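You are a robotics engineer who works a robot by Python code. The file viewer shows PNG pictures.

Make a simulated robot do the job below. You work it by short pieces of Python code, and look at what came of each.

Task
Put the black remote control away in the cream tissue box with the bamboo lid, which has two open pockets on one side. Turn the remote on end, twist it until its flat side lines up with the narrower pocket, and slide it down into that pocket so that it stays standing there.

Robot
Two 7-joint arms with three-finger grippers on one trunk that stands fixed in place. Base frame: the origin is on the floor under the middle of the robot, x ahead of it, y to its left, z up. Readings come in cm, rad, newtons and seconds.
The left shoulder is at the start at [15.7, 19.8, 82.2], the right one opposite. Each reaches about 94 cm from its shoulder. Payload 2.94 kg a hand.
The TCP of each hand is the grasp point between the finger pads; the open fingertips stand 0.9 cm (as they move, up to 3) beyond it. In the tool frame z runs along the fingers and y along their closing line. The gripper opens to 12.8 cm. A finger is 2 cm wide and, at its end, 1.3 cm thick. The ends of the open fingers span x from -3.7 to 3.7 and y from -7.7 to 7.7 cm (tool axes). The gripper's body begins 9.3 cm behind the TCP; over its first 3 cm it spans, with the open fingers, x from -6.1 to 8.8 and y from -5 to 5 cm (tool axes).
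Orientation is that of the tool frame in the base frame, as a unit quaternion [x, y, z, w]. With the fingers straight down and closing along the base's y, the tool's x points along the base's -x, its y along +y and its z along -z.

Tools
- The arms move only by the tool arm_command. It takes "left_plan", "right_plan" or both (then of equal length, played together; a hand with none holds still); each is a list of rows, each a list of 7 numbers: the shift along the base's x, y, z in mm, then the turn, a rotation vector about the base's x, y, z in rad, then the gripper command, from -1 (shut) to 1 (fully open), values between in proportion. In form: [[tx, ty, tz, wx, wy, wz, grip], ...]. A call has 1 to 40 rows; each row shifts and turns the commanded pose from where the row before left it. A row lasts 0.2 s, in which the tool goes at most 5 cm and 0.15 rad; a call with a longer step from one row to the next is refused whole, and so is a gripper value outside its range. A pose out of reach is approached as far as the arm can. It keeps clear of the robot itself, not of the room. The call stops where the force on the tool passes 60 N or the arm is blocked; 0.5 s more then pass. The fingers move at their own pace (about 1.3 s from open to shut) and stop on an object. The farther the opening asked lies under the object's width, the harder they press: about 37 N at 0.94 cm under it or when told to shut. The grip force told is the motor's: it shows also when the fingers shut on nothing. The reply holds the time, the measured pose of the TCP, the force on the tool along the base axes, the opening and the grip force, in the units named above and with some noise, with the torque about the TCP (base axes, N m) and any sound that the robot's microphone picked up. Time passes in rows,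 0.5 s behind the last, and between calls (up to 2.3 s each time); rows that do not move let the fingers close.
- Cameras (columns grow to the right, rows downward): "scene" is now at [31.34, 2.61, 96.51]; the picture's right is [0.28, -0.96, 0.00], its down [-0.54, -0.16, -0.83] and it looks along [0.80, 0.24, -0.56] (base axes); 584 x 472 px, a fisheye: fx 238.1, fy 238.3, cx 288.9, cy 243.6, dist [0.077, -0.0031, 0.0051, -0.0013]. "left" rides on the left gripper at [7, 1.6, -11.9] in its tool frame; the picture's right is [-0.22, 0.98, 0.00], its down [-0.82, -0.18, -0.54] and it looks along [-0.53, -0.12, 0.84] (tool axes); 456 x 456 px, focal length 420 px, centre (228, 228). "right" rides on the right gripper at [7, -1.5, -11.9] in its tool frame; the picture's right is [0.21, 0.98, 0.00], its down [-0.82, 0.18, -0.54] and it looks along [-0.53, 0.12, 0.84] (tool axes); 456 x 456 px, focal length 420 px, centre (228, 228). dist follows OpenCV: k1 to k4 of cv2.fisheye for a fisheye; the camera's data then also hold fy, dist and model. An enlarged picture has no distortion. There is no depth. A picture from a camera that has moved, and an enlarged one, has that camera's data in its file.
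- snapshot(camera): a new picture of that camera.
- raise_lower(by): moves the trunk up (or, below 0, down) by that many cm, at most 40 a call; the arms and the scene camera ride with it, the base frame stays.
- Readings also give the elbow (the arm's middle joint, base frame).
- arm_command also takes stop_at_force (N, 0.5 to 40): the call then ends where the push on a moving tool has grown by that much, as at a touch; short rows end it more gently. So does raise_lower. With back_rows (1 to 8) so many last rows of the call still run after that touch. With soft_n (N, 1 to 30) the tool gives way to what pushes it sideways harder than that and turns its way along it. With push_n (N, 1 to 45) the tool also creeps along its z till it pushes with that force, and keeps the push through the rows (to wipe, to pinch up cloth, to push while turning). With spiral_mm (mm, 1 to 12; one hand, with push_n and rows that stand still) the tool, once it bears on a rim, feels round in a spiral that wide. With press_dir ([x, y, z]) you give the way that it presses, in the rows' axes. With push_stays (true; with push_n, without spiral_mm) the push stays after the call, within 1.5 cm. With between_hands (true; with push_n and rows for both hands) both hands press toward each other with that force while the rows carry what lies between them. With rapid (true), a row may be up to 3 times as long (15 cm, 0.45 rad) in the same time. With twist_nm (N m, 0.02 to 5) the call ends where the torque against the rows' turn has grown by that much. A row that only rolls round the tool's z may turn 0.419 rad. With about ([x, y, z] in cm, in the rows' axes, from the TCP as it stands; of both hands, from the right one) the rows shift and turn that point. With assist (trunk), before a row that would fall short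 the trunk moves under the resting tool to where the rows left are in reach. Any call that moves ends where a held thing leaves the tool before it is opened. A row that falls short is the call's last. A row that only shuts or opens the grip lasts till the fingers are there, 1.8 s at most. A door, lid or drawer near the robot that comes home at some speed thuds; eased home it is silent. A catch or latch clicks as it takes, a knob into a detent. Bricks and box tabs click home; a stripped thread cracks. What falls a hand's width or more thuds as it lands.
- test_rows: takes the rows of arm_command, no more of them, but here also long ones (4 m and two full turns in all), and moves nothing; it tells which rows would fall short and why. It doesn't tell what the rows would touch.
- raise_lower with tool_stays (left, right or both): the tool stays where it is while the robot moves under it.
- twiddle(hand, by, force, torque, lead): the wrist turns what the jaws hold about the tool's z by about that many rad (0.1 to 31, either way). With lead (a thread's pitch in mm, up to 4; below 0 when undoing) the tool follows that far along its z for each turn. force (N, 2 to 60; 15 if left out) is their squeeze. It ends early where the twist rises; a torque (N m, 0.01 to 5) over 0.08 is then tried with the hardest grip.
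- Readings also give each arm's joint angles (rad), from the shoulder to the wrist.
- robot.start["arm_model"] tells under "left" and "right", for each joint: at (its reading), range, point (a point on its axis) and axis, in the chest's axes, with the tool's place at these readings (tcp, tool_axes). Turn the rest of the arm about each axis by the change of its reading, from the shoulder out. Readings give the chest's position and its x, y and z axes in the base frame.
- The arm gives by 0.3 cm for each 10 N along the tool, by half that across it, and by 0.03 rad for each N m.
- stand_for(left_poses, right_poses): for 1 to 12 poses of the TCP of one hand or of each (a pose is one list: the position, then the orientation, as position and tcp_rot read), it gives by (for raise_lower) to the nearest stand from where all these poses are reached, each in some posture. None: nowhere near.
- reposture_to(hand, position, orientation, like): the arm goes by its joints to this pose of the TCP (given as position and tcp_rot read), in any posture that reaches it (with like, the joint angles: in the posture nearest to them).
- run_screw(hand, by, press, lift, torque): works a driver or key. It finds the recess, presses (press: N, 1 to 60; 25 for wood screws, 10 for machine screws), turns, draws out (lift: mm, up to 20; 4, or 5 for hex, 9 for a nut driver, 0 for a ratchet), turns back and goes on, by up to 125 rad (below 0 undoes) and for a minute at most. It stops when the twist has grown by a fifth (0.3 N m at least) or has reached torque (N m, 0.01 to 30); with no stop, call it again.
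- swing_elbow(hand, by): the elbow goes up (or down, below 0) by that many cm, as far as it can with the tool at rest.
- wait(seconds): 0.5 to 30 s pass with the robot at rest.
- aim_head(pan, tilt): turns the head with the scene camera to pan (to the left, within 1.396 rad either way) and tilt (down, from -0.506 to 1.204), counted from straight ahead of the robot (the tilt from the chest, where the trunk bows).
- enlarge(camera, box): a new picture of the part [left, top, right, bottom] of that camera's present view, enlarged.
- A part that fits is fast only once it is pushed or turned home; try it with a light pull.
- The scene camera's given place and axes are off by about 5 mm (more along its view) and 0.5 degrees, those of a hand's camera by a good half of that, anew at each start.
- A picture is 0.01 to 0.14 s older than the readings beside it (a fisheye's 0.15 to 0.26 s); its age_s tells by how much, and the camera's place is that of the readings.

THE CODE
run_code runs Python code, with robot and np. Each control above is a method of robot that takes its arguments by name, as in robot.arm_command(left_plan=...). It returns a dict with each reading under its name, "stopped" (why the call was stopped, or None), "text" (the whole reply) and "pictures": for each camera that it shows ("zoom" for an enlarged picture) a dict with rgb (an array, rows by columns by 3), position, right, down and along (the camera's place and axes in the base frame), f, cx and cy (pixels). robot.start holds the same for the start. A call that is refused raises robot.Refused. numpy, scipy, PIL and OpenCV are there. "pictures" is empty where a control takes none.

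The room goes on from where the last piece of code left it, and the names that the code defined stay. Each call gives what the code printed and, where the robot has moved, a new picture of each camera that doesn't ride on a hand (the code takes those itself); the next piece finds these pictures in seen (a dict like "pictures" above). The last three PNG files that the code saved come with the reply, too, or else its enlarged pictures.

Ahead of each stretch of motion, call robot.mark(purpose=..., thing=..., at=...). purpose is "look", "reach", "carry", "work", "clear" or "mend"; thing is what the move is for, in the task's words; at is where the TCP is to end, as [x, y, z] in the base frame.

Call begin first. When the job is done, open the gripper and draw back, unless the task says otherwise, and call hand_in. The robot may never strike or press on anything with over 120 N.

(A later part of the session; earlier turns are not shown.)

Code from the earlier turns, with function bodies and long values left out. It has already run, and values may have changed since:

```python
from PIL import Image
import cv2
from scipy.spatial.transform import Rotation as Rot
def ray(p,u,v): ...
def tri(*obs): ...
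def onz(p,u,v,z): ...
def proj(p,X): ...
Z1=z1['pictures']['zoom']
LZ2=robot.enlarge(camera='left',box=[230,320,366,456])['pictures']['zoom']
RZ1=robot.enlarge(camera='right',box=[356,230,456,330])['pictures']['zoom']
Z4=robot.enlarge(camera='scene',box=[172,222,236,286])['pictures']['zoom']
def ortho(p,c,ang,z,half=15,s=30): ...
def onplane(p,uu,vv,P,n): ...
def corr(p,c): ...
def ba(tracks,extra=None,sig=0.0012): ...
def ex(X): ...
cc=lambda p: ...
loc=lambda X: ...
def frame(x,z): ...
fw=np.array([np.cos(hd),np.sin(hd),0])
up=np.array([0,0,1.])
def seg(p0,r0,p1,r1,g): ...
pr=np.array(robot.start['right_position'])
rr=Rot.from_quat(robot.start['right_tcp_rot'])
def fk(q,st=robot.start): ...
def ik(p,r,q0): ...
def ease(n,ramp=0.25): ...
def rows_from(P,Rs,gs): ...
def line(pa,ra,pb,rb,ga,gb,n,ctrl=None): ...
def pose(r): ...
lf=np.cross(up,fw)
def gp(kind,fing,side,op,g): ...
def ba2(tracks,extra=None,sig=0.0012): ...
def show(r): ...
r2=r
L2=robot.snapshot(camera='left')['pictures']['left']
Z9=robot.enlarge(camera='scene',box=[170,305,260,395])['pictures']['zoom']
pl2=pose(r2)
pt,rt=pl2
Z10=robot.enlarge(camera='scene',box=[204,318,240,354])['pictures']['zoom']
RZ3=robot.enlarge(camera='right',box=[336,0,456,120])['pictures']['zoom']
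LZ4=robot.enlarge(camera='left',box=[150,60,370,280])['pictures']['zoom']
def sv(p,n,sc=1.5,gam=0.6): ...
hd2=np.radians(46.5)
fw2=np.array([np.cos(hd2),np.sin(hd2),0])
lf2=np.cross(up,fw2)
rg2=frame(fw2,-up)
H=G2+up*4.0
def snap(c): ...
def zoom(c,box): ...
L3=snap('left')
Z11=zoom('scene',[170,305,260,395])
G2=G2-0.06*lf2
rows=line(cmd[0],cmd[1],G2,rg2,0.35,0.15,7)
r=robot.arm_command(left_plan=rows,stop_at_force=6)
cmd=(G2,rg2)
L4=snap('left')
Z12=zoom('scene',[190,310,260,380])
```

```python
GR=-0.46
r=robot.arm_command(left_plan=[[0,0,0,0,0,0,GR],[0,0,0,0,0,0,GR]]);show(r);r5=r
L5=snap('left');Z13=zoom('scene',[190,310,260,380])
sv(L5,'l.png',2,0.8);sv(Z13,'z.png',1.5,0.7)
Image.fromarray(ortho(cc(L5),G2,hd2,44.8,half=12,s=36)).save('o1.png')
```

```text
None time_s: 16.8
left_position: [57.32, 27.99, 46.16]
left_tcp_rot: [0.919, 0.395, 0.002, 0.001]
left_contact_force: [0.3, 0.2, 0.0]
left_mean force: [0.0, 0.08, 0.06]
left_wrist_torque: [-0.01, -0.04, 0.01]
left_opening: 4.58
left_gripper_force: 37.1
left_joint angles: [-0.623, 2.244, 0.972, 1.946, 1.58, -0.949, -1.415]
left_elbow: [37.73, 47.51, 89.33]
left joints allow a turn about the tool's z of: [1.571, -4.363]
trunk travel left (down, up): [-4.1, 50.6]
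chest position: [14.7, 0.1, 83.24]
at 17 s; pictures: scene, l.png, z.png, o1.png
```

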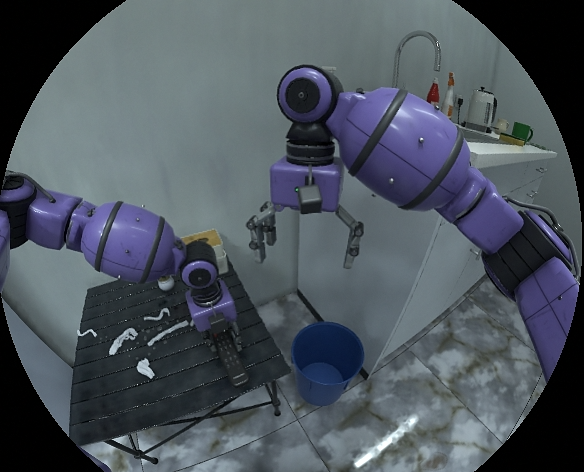

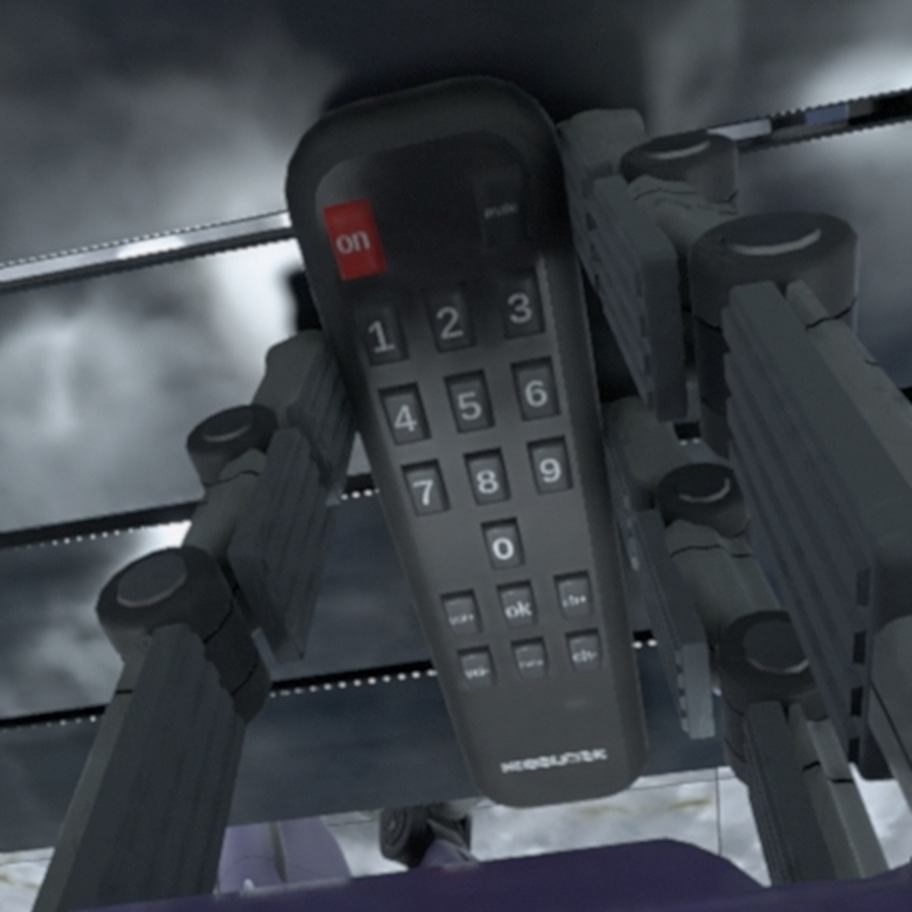

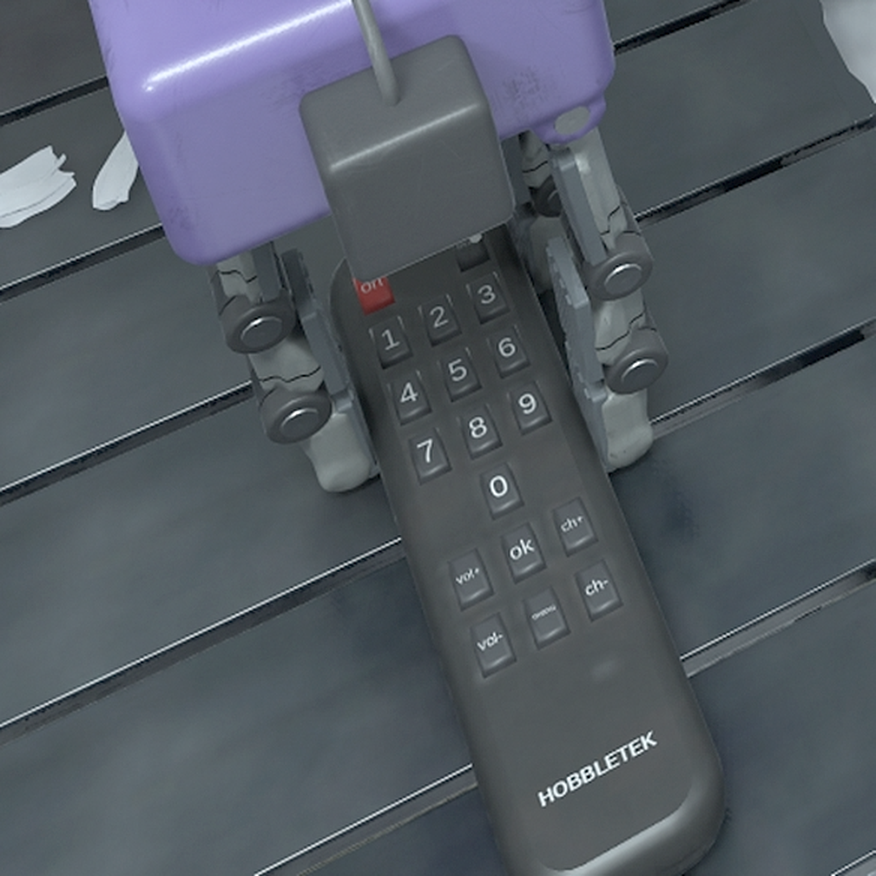

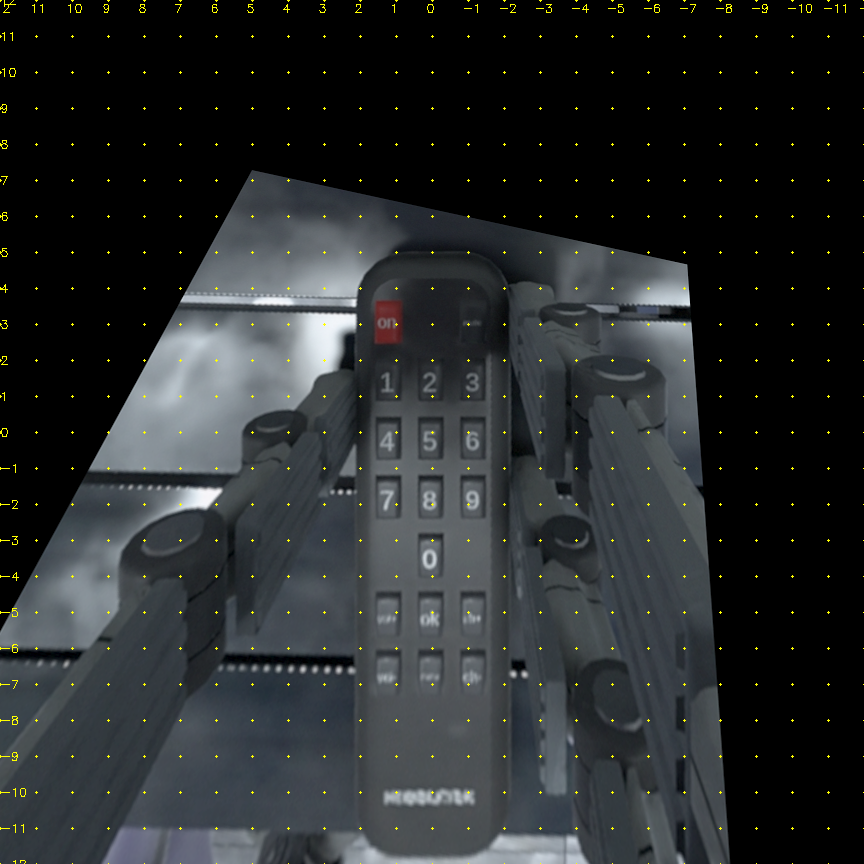

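```python
zt=42.95
Z4c=cc(Z4)
a=onz(Z4c,200,531,zt);b=onz(Z4c,508,436,zt);print(a,b,np.linalg.norm(a-b),np.degrees(np.arctan2(*(b-a)[[1,0]])))
u=(b-a)/np.linalg.norm(b-a); nrm=np.array([-u[1],u[0],0])
for q in [(350,226),(455,183)]: print('R',loc(onz(cc(RZ1),*q,zt)))
for q in [(205,248),(72,362),(235,246),(378,308)]: print('L',loc(onz(cc(LZ2),*q,zt)))
for q in [(150,400),(350,345),(485,308)]:
    Xq=onplane(Z4c,*q,a,nrm);print(q,loc(Xq))
zr=Xq[2]
for q in [(347,335),(476,248),(499,290),(116,344),(128,390)]: print(q,loc(onz(Z4c,*q,zr)))
for q in [(115,296),(455,207),(347,335)]: print(q,loc(onplane(Z4c,*q,a+nrm*3.3,nrm)))
def W_(uu,nn,z): return np.array([*(a+u*uu+nrm*nn)[:2],z])
def boxlines(u0=-0.9,u1=13.3,ud=7.4,d=3.3,zr=49.75,ztop=52.6,D=12):
    return [[W_(u0,d,zr),W_(u0,0,zr),W_(u1,0,zr),W_(u1,d,zr)],[W_(ud,0,zr),W_(ud,d,zr),W_(u1,d,zr)],[W_(u0,d,ztop),W_(u1,d,ztop),W_(u1,D,ztop),W_(u0,D,ztop),W_(u0,d,ztop)],[W_(u0,0,zr),W_(u0,0,42.85),W_(u1,0,42.85),W_(u1,0,zr)]]
p5,q5=pose(r5);L5c=cc(L5)
def camat(p,R):
    D=R*q5.inv();c=dict(L5c);c['position']=p+D.apply(L5c['position']-p5)
    for k in ('right','down','along'): c[k]=D.apply(L5c[k])
    return c
def draw(im,c,lines,sc=1,col=(255,255,0)):
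    for l in lines: cv2.polylines(im,[((proj(c,np.array(l)))*sc*16).astype(np.int32)],False,col,1,cv2.LINE_AA,4)
    return im
ri=frame(up,nrm);print('grasp loc',loc(G2))
rv=(ri*rg2.inv()).as_rotvec()
tiles=[]
for f_,uu,nn,z in [(0.5,7,-16,60),(0.65,8,-13,63),(0.8,9,-10,64),(1,10.3,-12,65),(1,10.3,-8,65),(1,10.3,-5,65),(1,10.3,-3,65),(1,10.3,-0.65,63.5),(1,13,-8,64)]:
    im=L5['rgb'].copy();draw(im,camat(W_(uu,nn,z),Rot.from_rotvec(rv*f_)*rg2),boxlines());cv2.putText(im,str((f_,uu,nn,z)),(5,450),0,0.5,(255,255,255));tiles.append(im)
Image.fromarray(np.vstack([np.hstack(tiles[i*3:i*3+3]) for i in range(3)])).save('t.png')
```

```text
[74.942 49.921 42.95 ] [83.518 40.992 42.95 ] 12.380078106656773 -46.157106055630265
R [12.433  0.062 42.95 ]
R [ 9.46   0.047 42.95 ]
L [ 0.189 -0.134 42.95 ]
L [ 9.207  0.03  42.95 ]
L [-0.553  0.743 42.95 ]
L [-0.674  7.974 42.95 ]
(150, 400) [-0.218 -0.    49.814]
(350, 345) [ 7.164 -0.    49.754]
(485, 308) [12.478 -0.    49.705]
(347, 335) [ 7.191  0.767 49.705]
(476, 248) [13.192  4.288 49.705]
(499, 290) [13.291  0.935 49.705]
(116, 344) [-0.988  4.359 49.705]
(128, 390) [-0.897  1.157 49.705]
(115, 296) [-0.419  3.3   52.578]
(455, 207) [12.553  3.3   52.597]
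(347, 335) [ 7.334  3.3   47.879]
grasp loc [  3.714 -27.925  46.05 ]
at 17 s; pictures: t.png
```

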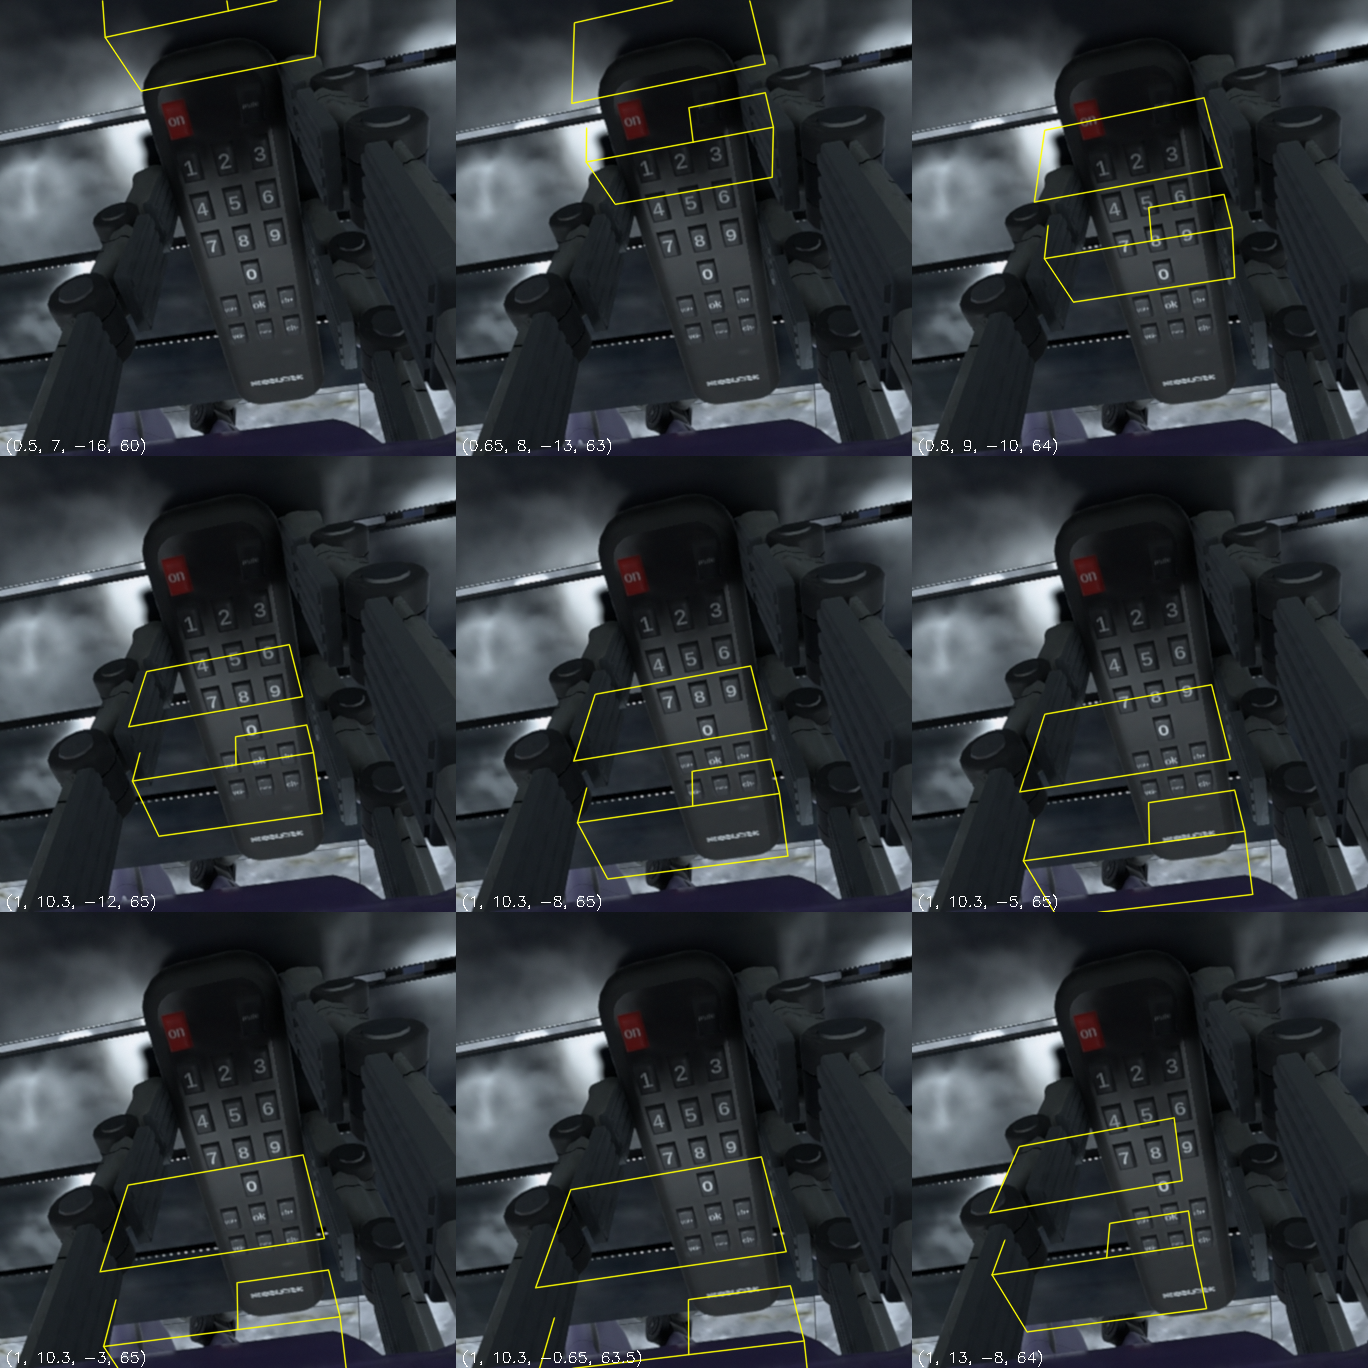

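```python
def bez(P,t): P=np.array(P,float);return (1-t)**3*P[0]+3*t*(1-t)**2*P[1]+3*t*t*(1-t)*P[2]+t**3*P[3]
A1=W_(10.25,-2.5,65.3)
BP=[G2,W_(3.7,-26.5,56),W_(4.5,-9,63),A1]
ss=ease(22)
P=[bez(BP,t) for t in ss];Rs=[Rot.from_rotvec(rv*bez([0,0,.72,1],t))*rg2 for t in ss]
rows=rows_from(P,Rs,[GR]*len(P))
rp=np.array([pr+rr.apply([x,y,z]) for x in (-3.7,3.7) for y in (6.4,8.6) for z in (0.9,-2,-4,-6)]+[pr+rr.apply([x,5,z]) for x in (-6,0,6) for z in (-9.3,-16)])
q=np.array(r5['left_joint angles'])
for p_,R_ in zip(P,Rs):
    q=ik(p_,R_,q);pts=fk(q)[2];w=pts[5];e=pts[3]
    fa=np.array([e+(w-e)*t for t in np.linspace(0,1,15)])
    print(loc(p_),'bottom',loc(p_+R_.apply([-12.5,0,3.3])),'wrist',loc(w),np.linalg.norm(rp[:,None]-fa[None],axis=2).min().round(1))
print(np.abs(np.array(rows)).max(0),robot.test_rows(left_plan=rows)['text'])
```

```text
[  3.714 -27.925  46.05 ] bottom [  4.293 -40.411  42.75 ] wrist [  3.711 -27.927  69.845] 10.6
[  3.713 -27.888  46.285] bottom [  4.293 -40.374  42.982] wrist [  3.711 -27.896  70.08 ] 10.6
[  3.715 -27.747  46.965] bottom [  4.293 -40.223  43.625] wrist [  3.714 -27.826  70.76 ] 10.5
[  3.723 -27.427  48.017] bottom [  4.297 -39.864  44.533] wrist [  3.729 -27.782  71.809] 10.4
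[  3.747 -26.852  49.333] bottom [  4.311 -39.192  45.52 ] wrist [  3.767 -27.837  73.108] 10.4
[  3.794 -25.989  50.784] bottom [  4.341 -38.146  46.419] wrist [  3.838 -28.042  74.49 ] 10.2
[  3.871 -24.882  52.238] bottom [  4.394 -36.747  47.13 ] wrist [  3.944 -28.393  75.772] 9.9
[  3.98  -23.589  53.629] bottom [  4.473 -35.037  47.644] wrist [  4.086 -28.857  76.833] 9.5
[  4.125 -22.138  54.958] bottom [  4.583 -33.026  48.003] wrist [  4.265 -29.395  77.618] 9.0
[  4.311 -20.557  56.221] bottom [  4.728 -30.727  48.25 ] wrist [  4.482 -29.96   78.078] 8.5
[  4.541 -18.873  57.417] bottom [  4.915 -28.161  48.431] wrist [  4.738 -30.498  78.178] 8.1
[  4.82  -17.116  58.544] bottom [  5.147 -25.361  48.592] wrist [  5.036 -30.95   77.902] 7.6
[  5.153 -15.311  59.6  ] bottom [  5.432 -22.371  48.773] wrist [  5.378 -31.26   77.257] 7.1
[  5.543 -13.487  60.584] bottom [  5.774 -19.243  49.011] wrist [  5.767 -31.378  76.271] 6.7
[  5.995 -11.672  61.494] bottom [  6.18  -16.043  49.329] wrist [  6.208 -31.267  74.992] 6.4
[ 6.512 -9.893 62.328] bottom [  6.655 -12.839  49.741] wrist [  6.704 -30.909  73.486] 6.2
[ 7.1   -8.178 63.084] bottom [ 7.204 -9.703 50.247] wrist [  7.261 -30.307  71.83 ] 6.1
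[ 7.762 -6.555 63.761] bottom [ 7.832 -6.708 50.834] wrist [  7.886 -29.488  70.106] 6.7
[ 8.471 -5.11  64.333] bottom [ 8.514 -4.03  51.45 ] wrist [  8.556 -28.544  68.465] 7.8
[ 9.156 -3.953 64.773] bottom [ 9.178 -1.886 52.011] wrist [  9.204 -27.635  67.09 ] 8.8
[ 9.73  -3.134 65.073] bottom [ 9.74  -0.371 52.443] wrist [  9.75  -26.907  66.089] 9.5
[10.115 -2.656 65.245] bottom [10.117  0.512 52.711] wrist [ 10.118 -26.45   65.495] 9.9
[10.25 -2.5  65.3 ] bottom [10.25  0.8  52.8 ] wrist [ 10.247 -26.295  65.299] 10.0
[16.439 10.162 14.534  0.083  0.082  0.003  0.46 ] every row is in reach
at 17 s; pictures: scene
```

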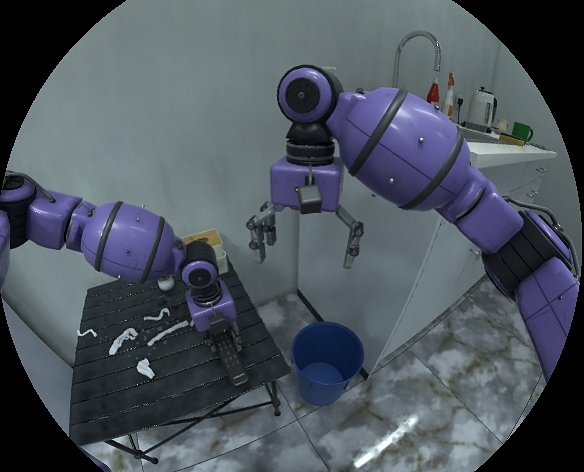

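```python
A1=W_(10.25,-2.3,65.0)
BP=[G2,W_(3.5,-26.0,55),W_(3.5,-3.5,64.5),A1]
ss=ease(23)
P=[bez(BP,t) for t in ss];Rs=[Rot.from_rotvec(rv*bez([0,0,.62,1],t))*rg2 for t in ss]
rows=rows_from(P,Rs,[GR]*len(P))
q=np.array(r5['left_joint angles'])
for p_,R_ in zip(P,Rs):
    q=ik(p_,R_,q);pts=fk(q)[2];w=pts[5];e=pts[3]
    fa=np.array([e+(w-e)*t for t in np.linspace(0,1,15)])
    print(loc(p_),'bottom',loc(p_+R_.apply([-12.5,0,3.3])),'wrist',loc(w),np.linalg.norm(rp[:,None]-fa[None],axis=2).min().round(1))
print(np.abs(np.array(rows)).max(0),np.linalg.norm(np.array(rows)[:,3:6],axis=1).max(),robot.test_rows(left_plan=rows)['text'])
print('pot',loc(onz(cc(Z1),50,500,43.5)),'petal',loc(onplane(cc(Z1),118,330,a-nrm*0,nrm)))
```

```text
[  3.714 -27.925  46.05 ] bottom [  4.293 -40.411  42.75 ] wrist [  3.711 -27.927  69.845] 10.6
[  3.709 -27.88   46.244] bottom [  4.288 -40.366  42.942] wrist [  3.707 -27.886  70.039] 10.6
[  3.696 -27.712  46.813] bottom [  4.275 -40.191  43.484] wrist [  3.695 -27.77   70.607] 10.6
[  3.678 -27.341  47.715] bottom [  4.253 -39.791  44.279] wrist [  3.682 -27.602  71.508] 10.6
[  3.661 -26.683  48.882] bottom [  4.229 -39.062  45.199] wrist [  3.676 -27.417  72.665] 10.7
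[  3.654 -25.698  50.221] bottom [  4.209 -37.944  46.112] wrist [  3.687 -27.254  73.965] 10.9
[  3.667 -24.426  51.624] bottom [  4.203 -36.456  46.919] wrist [  3.724 -27.144  75.263] 10.8
[  3.706 -22.951  53.006] bottom [  4.219 -34.673  47.577] wrist [  3.792 -27.102  76.436] 10.8
[  3.778 -21.313  54.355] bottom [  4.262 -32.619  48.103] wrist [  3.894 -27.124  77.429] 10.7
[  3.889 -19.55   55.662] bottom [  4.339 -30.317  48.52 ] wrist [  4.035 -27.2    78.193] 10.6
[  4.043 -17.699  56.92 ] bottom [  4.456 -27.792  48.851] wrist [  4.217 -27.316  78.684] 10.4
[  4.248 -15.798  58.119] bottom [  4.621 -25.075  49.123] wrist [  4.445 -27.448  78.866] 10.1
[  4.508 -13.885  59.251] bottom [  4.838 -22.206  49.362] wrist [  4.723 -27.571  78.715] 9.8
[  4.83  -11.996  60.307] bottom [  5.116 -19.229  49.595] wrist [  5.054 -27.658  78.219] 9.6
[  5.22  -10.169  61.279] bottom [  5.461 -16.197  49.844] wrist [  5.445 -27.686  77.383] 9.2
[ 5.683 -8.443 62.158] bottom [  5.88  -13.168  50.126] wrist [  5.9   -27.634  76.224] 9.0
[ 6.226 -6.854 62.936] bottom [  6.38  -10.21   50.452] wrist [  6.424 -27.494  74.775] 8.8
[ 6.853 -5.44  63.604] bottom [ 6.969 -7.389 50.824] wrist [  7.025 -27.267  73.078] 8.6
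[ 7.57  -4.241 64.152] bottom [ 7.65  -4.783 51.236] wrist [  7.706 -26.973  71.186] 8.6
[ 8.336 -3.337 64.554] bottom [ 8.386 -2.577 51.649] wrist [  8.431 -26.661  69.265] 9.0
[ 9.073 -2.757 64.806] bottom [ 9.1   -0.91  52.011] wrist [  9.13  -26.396  67.53 ] 9.4
[ 9.692 -2.453 64.936] bottom [ 9.703  0.197 52.282] wrist [  9.716 -26.216  66.164] 9.8
[10.105 -2.329 64.988] bottom [10.108  0.808 52.446] wrist [ 10.109 -26.122  65.296] 10.2
[10.25 -2.3  65.  ] bottom [10.25  1.   52.5 ] wrist [ 10.247 -26.095  64.999] 10.2
[15.872 11.707 14.028  0.079  0.079  0.003  0.46 ] 0.11174213336308748 every row is in reach
pot [-9.171  0.008 43.5  ] petal [-3.261 -0.    52.994]
at 17 s; pictures: scene
```

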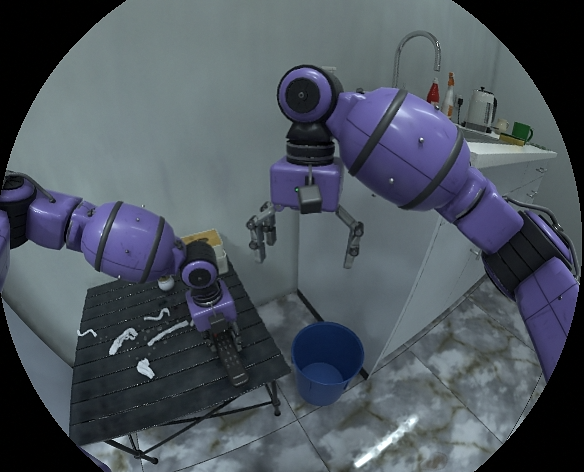

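```python
robot.mark(purpose='carry',thing='black remote control',at=[float(v) for v in A1])
r=robot.arm_command(left_plan=rows);show(r);cmd=(A1,ri);r6=r
print(loc(pose(r)[0]),(pose(r)[1]*ri.inv()).as_rotvec())
L6=snap('left')
im=cv2.resize(L6['rgb'],(912,912),interpolation=cv2.INTER_CUBIC)
Image.fromarray(draw(im,cc(L6),boxlines(),2)).save('l.png')
LZ6=zoom('left',[190,296,350,456]);sv(LZ6,'b.png',2,1)
Z14=zoom('scene',[165,180,275,290]);sv(Z14,'z.png',1.5,0.9)
```

```text
None time_s: 21.9
left_position: [80.27, 41.08, 65.12]
left_tcp_rot: [0.654, 0.264, 0.658, -0.265]
left_contact_force: [-0.1, 0.6, 0.5]
left_wrist_torque: [-0.02, 0.03, 0.04]
left_opening: 4.58
left_gripper_force: 36.8
left_joint angles: [-0.693, 2.499, 0.93, 1.688, 0.171, -1.613, -0.826]
left_elbow: [44.12, 41.48, 87.33]
left joints allow a turn about the tool's z of: [2.269, -4.014]
trunk travel left (down, up): [-4.1, 50.6]
chest position: [14.72, 0.11, 83.21]
[10.067 -2.281 65.12 ] [ 0.003 -0.005  0.001]
at 22 s; pictures: scene, l.png, b.png, z.png
```

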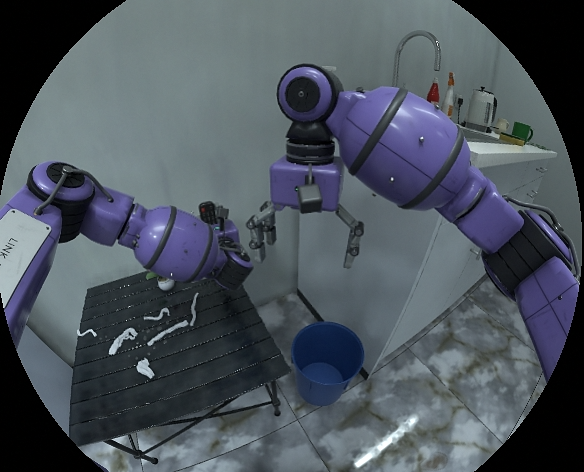

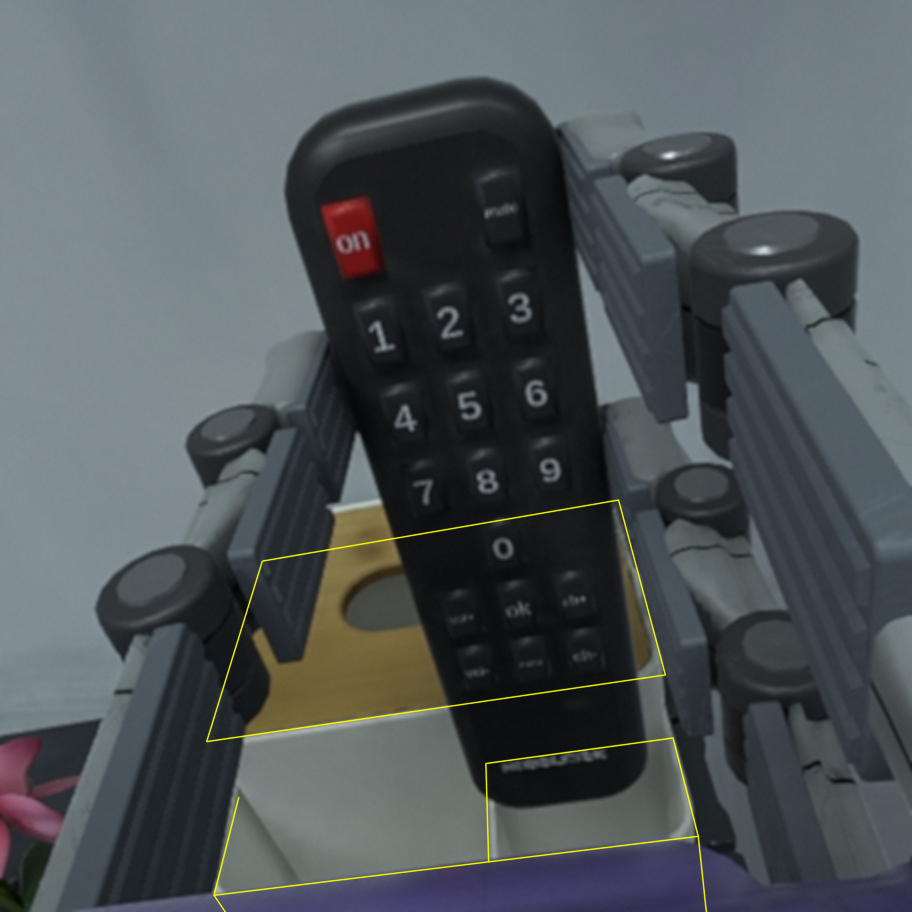

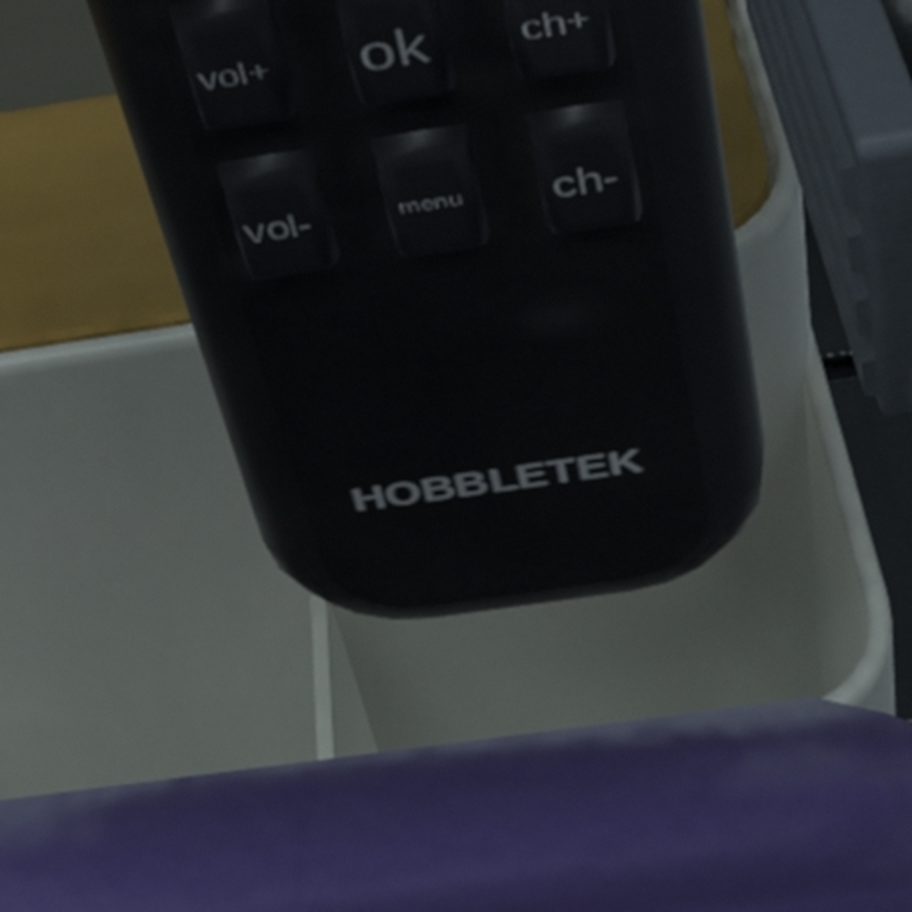

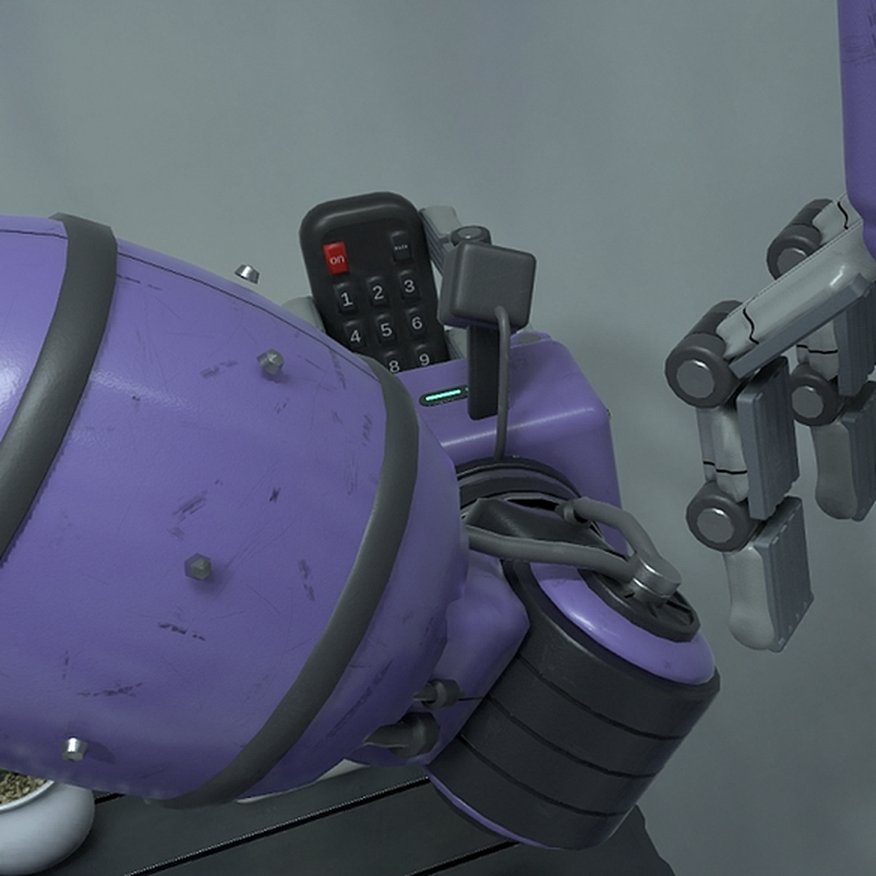

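```python
c6=cc(LZ6)
for z_ in (52.2,52.4,52.6,52.8):
    print(z_,'lid front edge L',loc(onz(c6,50,168.5,z_)),'S',loc(onz(Z4c,280,250,z_)),'| outer L',loc(onz(c6,50,177,z_))[1].round(2),'S',loc(onz(Z4c,280,255,z_))[1].round(2))
print('slot left end',loc(tri((Z4c,187,197),(cc(L6),341/2,607/2))[0]))
for z_ in (47.9,48.5): print('divider',z_,loc(onz(c6,312/2,620/2,z_)),loc(onz(c6,327/2,620/2,z_)),loc(onz(c6,317/2,755/2,z_)),loc(onz(c6,332/2,755/2,z_)))
for q in [(828,470),(842,470),(864,590),(882,590),(826,696),(850,703)]: print('rim',q,loc(onz(c6,q[0]/2,q[1]/2,49.7)))
p6,q6=pose(r6)
for nm,q,zz in [('logo',(497,480),1.42),('ok',(395,50),1.3),('bottom',(520,603),1.8)]:
    Xq=onplane(c6,q[0]/2,q[1]/2,p6+q6.apply([0,0,zz]),q6.apply([0,0,1]));print(nm,q6.inv().apply(Xq-p6),loc(Xq))
RZ4=zoom('right',[376,250,456,330]);R4=snap('right');sv(R4,'r.png',2,0.9)
```

```text
52.2 lid front edge L [ 5.687  3.675 52.2  ] S [ 5.721  4.091 52.2  ] | outer L 3.44 S 3.74
52.4 lid front edge L [ 5.745  3.498 52.4  ] S [ 5.711  3.783 52.4  ] | outer L 3.27 S 3.43
52.6 lid front edge L [ 5.803  3.322 52.6  ] S [ 5.701  3.475 52.6  ] | outer L 3.09 S 3.13
52.8 lid front edge L [ 5.86   3.145 52.8  ] S [ 5.691  3.167 52.8  ] | outer L 2.92 S 2.82
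slot left end [ 3.022  7.909 53.21 ]
divider 47.9 [ 7.156  2.922 47.9  ] [ 7.33   2.897 47.9  ] [ 7.164  1.283 47.9  ] [ 7.329  1.262 47.9  ]
divider 48.5 [ 7.263  2.505 48.5  ] [ 7.432  2.481 48.5  ] [ 7.27   0.907 48.5  ] [ 7.431  0.886 48.5  ]
rim (828, 470) [13.103  2.659 49.7  ]
rim (842, 470) [13.246  2.636 49.7  ]
rim (864, 590) [13.163  1.205 49.7  ]
rim (882, 590) [13.338  1.18  49.7  ]
rim (826, 696) [12.556  0.121 49.7  ]
rim (850, 703) [12.767  0.019 49.7  ]
logo [-10.292  -0.063   1.42 ] [10.01  -0.802 54.836]
ok [-5.137 -0.027  1.3  ] [10.042 -0.952 59.99 ]
bottom [-12.578  -0.168   1.8  ] [ 9.907 -0.409 52.553]
at 22 s; pictures: r.png
```

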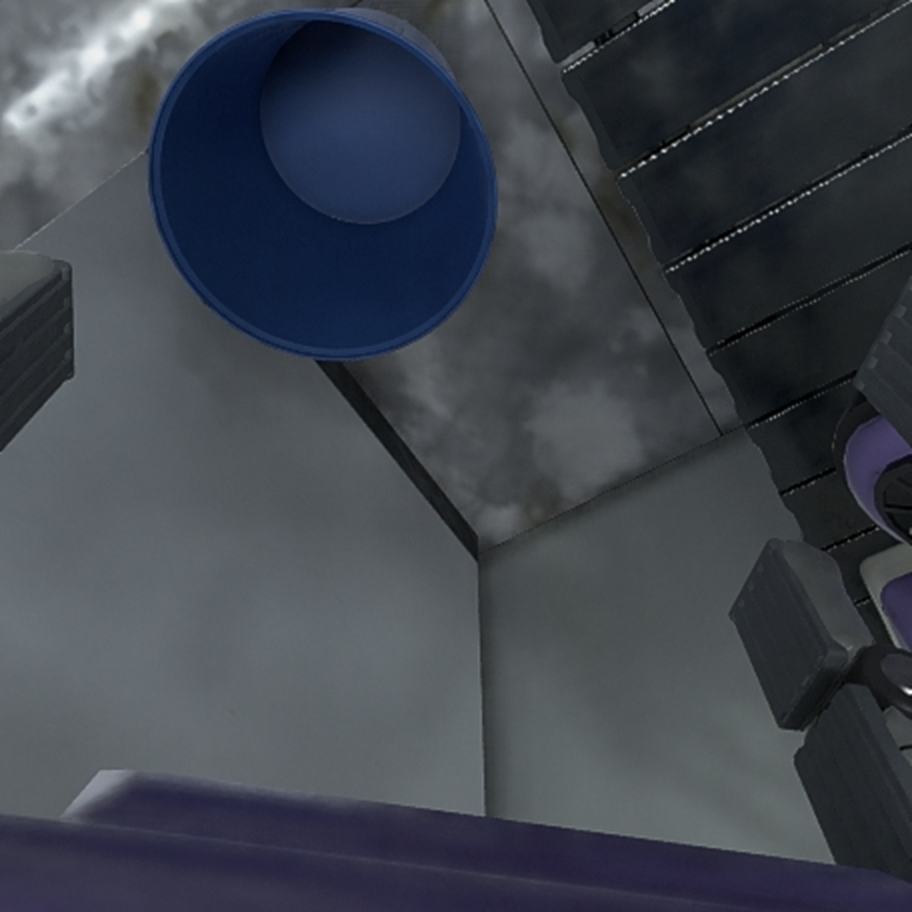

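```python
print('junction',loc(tri((Z4c,347,335),(c6,160,299))[0]))
d=nrm*1.53+u*0.2
offs=[(0.15,0.1),(0.45,0.3),(0.75,0.6),(0.93,1.0),(1,1.48)]+[(1,z) for z in np.arange(1.97,8.9,0.49)]+[(1,9.1),(1,9.35),(1,9.55),(1,9.75),(1,9.95)]
P=[A1]+[A1+d*f_-up*z for f_,z in offs]
rows=rows_from(P,[ri]*len(P),[GR]*len(P))
t=robot.test_rows(left_plan=rows)['text'];print(len(rows),t)
if t=='every row is in reach':
    robot.mark(purpose='carry',thing='black remote control',at=[float(v) for v in A1+d-up*9.4])
    r=robot.arm_command(left_plan=rows,stop_at_force=3);show(r);r7=r
    print(loc(pose(r)[0]),(pose(r)[1]*ri.inv()).as_rotvec())
    L7=snap('left')
    im=cv2.resize(L7['rgb'],(912,912),interpolation=cv2.INTER_CUBIC)
    Image.fromarray(draw(im,cc(L7),boxlines(d=3.05,ztop=52.7,D=13.2,ud=7.3),2)).save('l.png')
    LZ7=zoom('left',[160,236,380,456]);sv(LZ7,'b.png',2,1)
    Z15=zoom('scene',[165,200,275,310]);sv(Z15,'z.png',1.5,0.9)
```

```text
junction [ 7.299  3.066 48.06 ]
25 left hand would fall short: row 22 (row 22: joint 1, 2 at its end (1 is at the shoulder); short by 0.5 cm and 0.0 rad; another posture of the arm reaches the last pose; with assist the robot looks for a place from which the rows are in reach)
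at 22 s; pictures: scene
```

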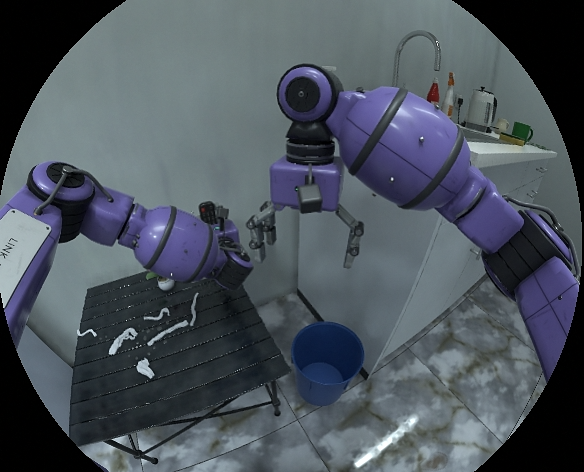

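```python
robot.mark(purpose='carry',thing='black remote control',at=[float(v) for v in A1+d-up*9.4])
r=robot.raise_lower(by=-2.0);print(r['text']);r7=r
p7,q7=pose(r)
print(loc(p7),(q7*ri.inv()).as_rotvec())
L7=snap('left')
BL=boxlines(d=3.05,ztop=52.7,D=13.2,ud=7.3)
im=cv2.resize(L7['rgb'],(912,912),interpolation=cv2.INTER_CUBIC)
Image.fromarray(draw(im,cc(L7),BL,2)).save('l.png')
LZ7=zoom('left',[200,296,360,456]);sv(LZ7,'b.png',2,1)
```

```text
time_s: 22.8
left_position: [80.35, 41.05, 62.95]
left_tcp_rot: [0.655, 0.264, 0.657, -0.264]
left_contact_force: [-0.4, -0.2, -1.3]
left_wrist_torque: [-0.07, 0.02, 0.02]
left_opening: 4.58
left_gripper_force: 36.9
left_joint angles: [-0.572, 2.564, 0.74, 1.696, 0.258, -1.599, -0.716]
left_elbow: [45.74, 39.27, 87.84]
right_position: [61.83, 8.93, 71.42]
right_tcp_rot: [-0.001, 1.0, 0.0, 0.001]
right_contact_force: [-0.1, -0.4, 0.3]
right_wrist_torque: [0.01, -0.03, 0.04]
right_opening: 12.79
right_gripper_force: 0.1
right_joint angles: [2.299, 0.649, -0.902, 1.653, 1.555, -2.009, 1.494]
right_elbow: [56.34, -21.0, 80.72]
trunk travel left (down, up): [-2.1, 52.6]
chest position: [14.96, -0.04, 81.77]
chest axes: [[0.6737, -0.0001, -0.739], [0.0, 1.0, -0.0001], [0.739, 0.0, 0.6737]]
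head pan, tilt: [0.288, 0.593]
[10.144 -2.245 62.95 ] [ 0.001 -0.003  0.   ]
at 23 s; pictures: scene, l.png, b.png
```

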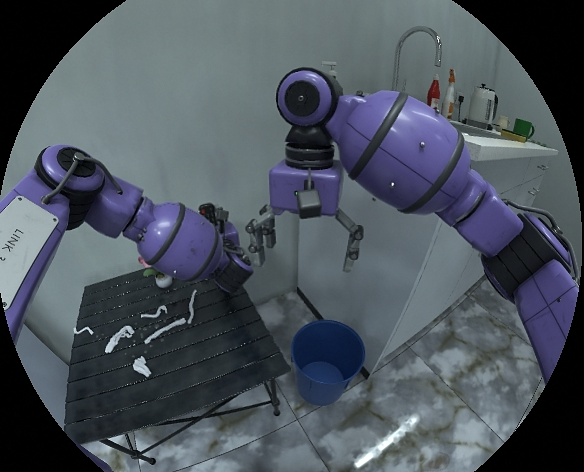

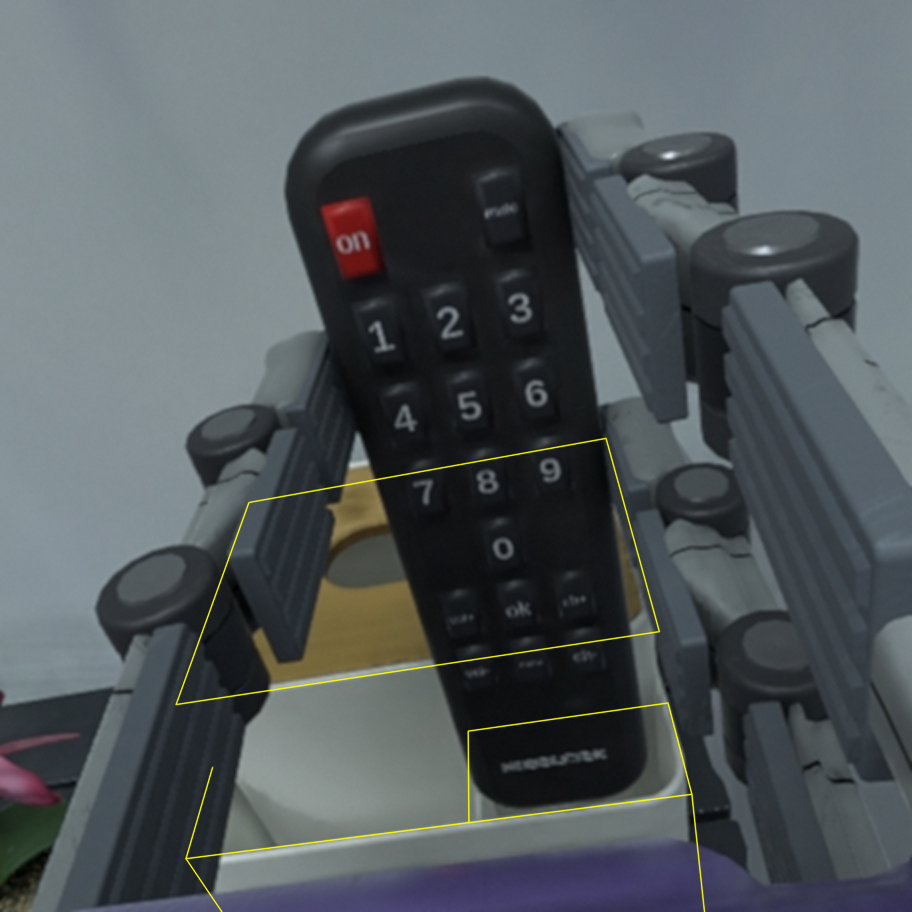

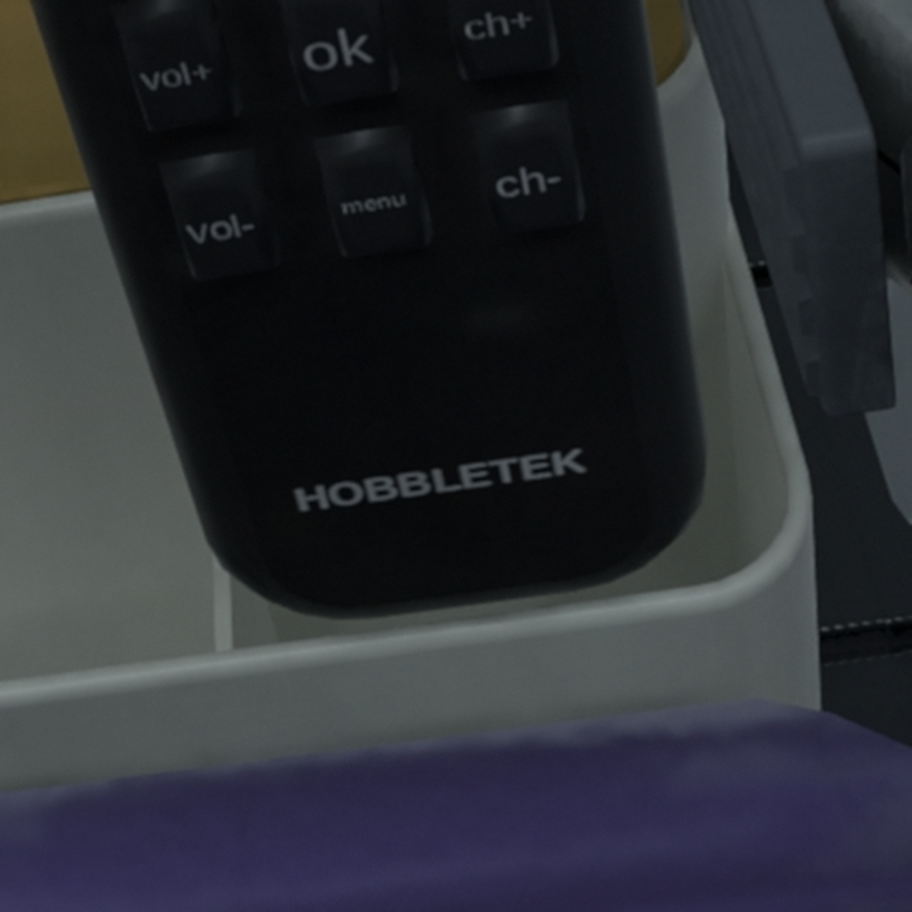

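```python
c7=cc(LZ7)
for q in [(20,679),(400,630),(690,586),(768,380),(788,470)]: print('rim',q,loc(onz(c7,q[0]/2,q[1]/2,49.7)))
print('div',loc(onz(c7,231/2,610/2,48.06)),'box edge',loc(onz(c7,20,106,52.7)))
d=nrm*1.52+u*0.15
offs=[(0.2,0.02),(0.52,0.08),(0.82,0.2),(0.97,0.45),(1,0.9)]+[(1,z) for z in np.arange(1.39,6.8,0.49)]+[(1,7.1),(1,7.35),(1,7.55),(1,7.75),(1,7.9)]
P=[p7]+[p7+d*f_-up*z for f_,z in offs]
rows=rows_from(P,[ri]*len(P),[GR]*len(P))
t=robot.test_rows(left_plan=rows)['text'];print(len(rows),t)
print(robot.test_rows(left_plan=rows+[[0,0,-3,0,0,0,GR]]*8)['text'])
if t=='every row is in reach':
    robot.mark(purpose='carry',thing='black remote control',at=[float(v) for v in p7+d-up*7.3])
    r=robot.arm_command(left_plan=rows,stop_at_force=3);show(r);r8=r
    print(loc(pose(r)[0]),(pose(r)[1]*ri.inv()).as_rotvec())
    L8=snap('left')
    im=cv2.resize(L8['rgb'],(912,912),interpolation=cv2.INTER_CUBIC)
    Image.fromarray(draw(im,cc(L8),BL,2)).save('l.png')
    LZ8=zoom('left',[160,200,380,420]);sv(LZ8,'b.png',2,1)
    Z15=zoom('scene',[165,200,275,310]);sv(Z15,'z.png',1.5,0.9)
```

```text
rim (20, 679) [ 5.562  0.025 49.7  ]
rim (400, 630) [ 9.271  0.032 49.7  ]
rim (690, 586) [12.02   0.104 49.7  ]
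rim (768, 380) [13.195  2.279 49.7  ]
rim (788, 470) [13.166  1.21  49.7  ]
div [ 7.341  1.623 48.06 ] box edge [ 6.353  3.113 52.7  ]
22 every row is in reach
left hand would fall short: row 27, 30 (row 27: joint 1, 2 at its end (1 is at the shoulder); short by 0.5 cm and 0.0 rad; another posture of the arm reaches the last pose; with assist the robot looks for a place from which the rows are in reach)
stopped in row 21 (left hand): the force on the tool changed by as much as was asked; the commanded pose now lies on the row's line, as far along as the tool got time_s: 27.5
left_position: [81.55, 41.9, 55.86]
left_tcp_rot: [0.655, 0.264, 0.657, -0.264]
left_contact_force: [0.2, -0.9, 0.3]
left_wrist_torque: [0.05, -0.05, 0.0]
left_opening: 4.58
left_gripper_force: 36.8
left_joint angles: [-1.021, 2.56, 1.176, 1.499, 0.023, -1.578, -0.813]
left_elbow: [45.19, 40.69, 78.88]
left joints allow a turn about the tool's z of: [2.094, -3.84]
trunk travel left (down, up): [-2.0, 52.7]
chest position: [15.09, 0.04, 81.6]
stopped in row 21 (left hand): the force on the tool changed by as much as was asked; the commanded pose now lies on the row's line, as far along as the tool got
[10.362 -0.79  55.86 ] [ 0.001 -0.003  0.   ]
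at 27 s; pictures: scene, l.png, b.png, z.png
```

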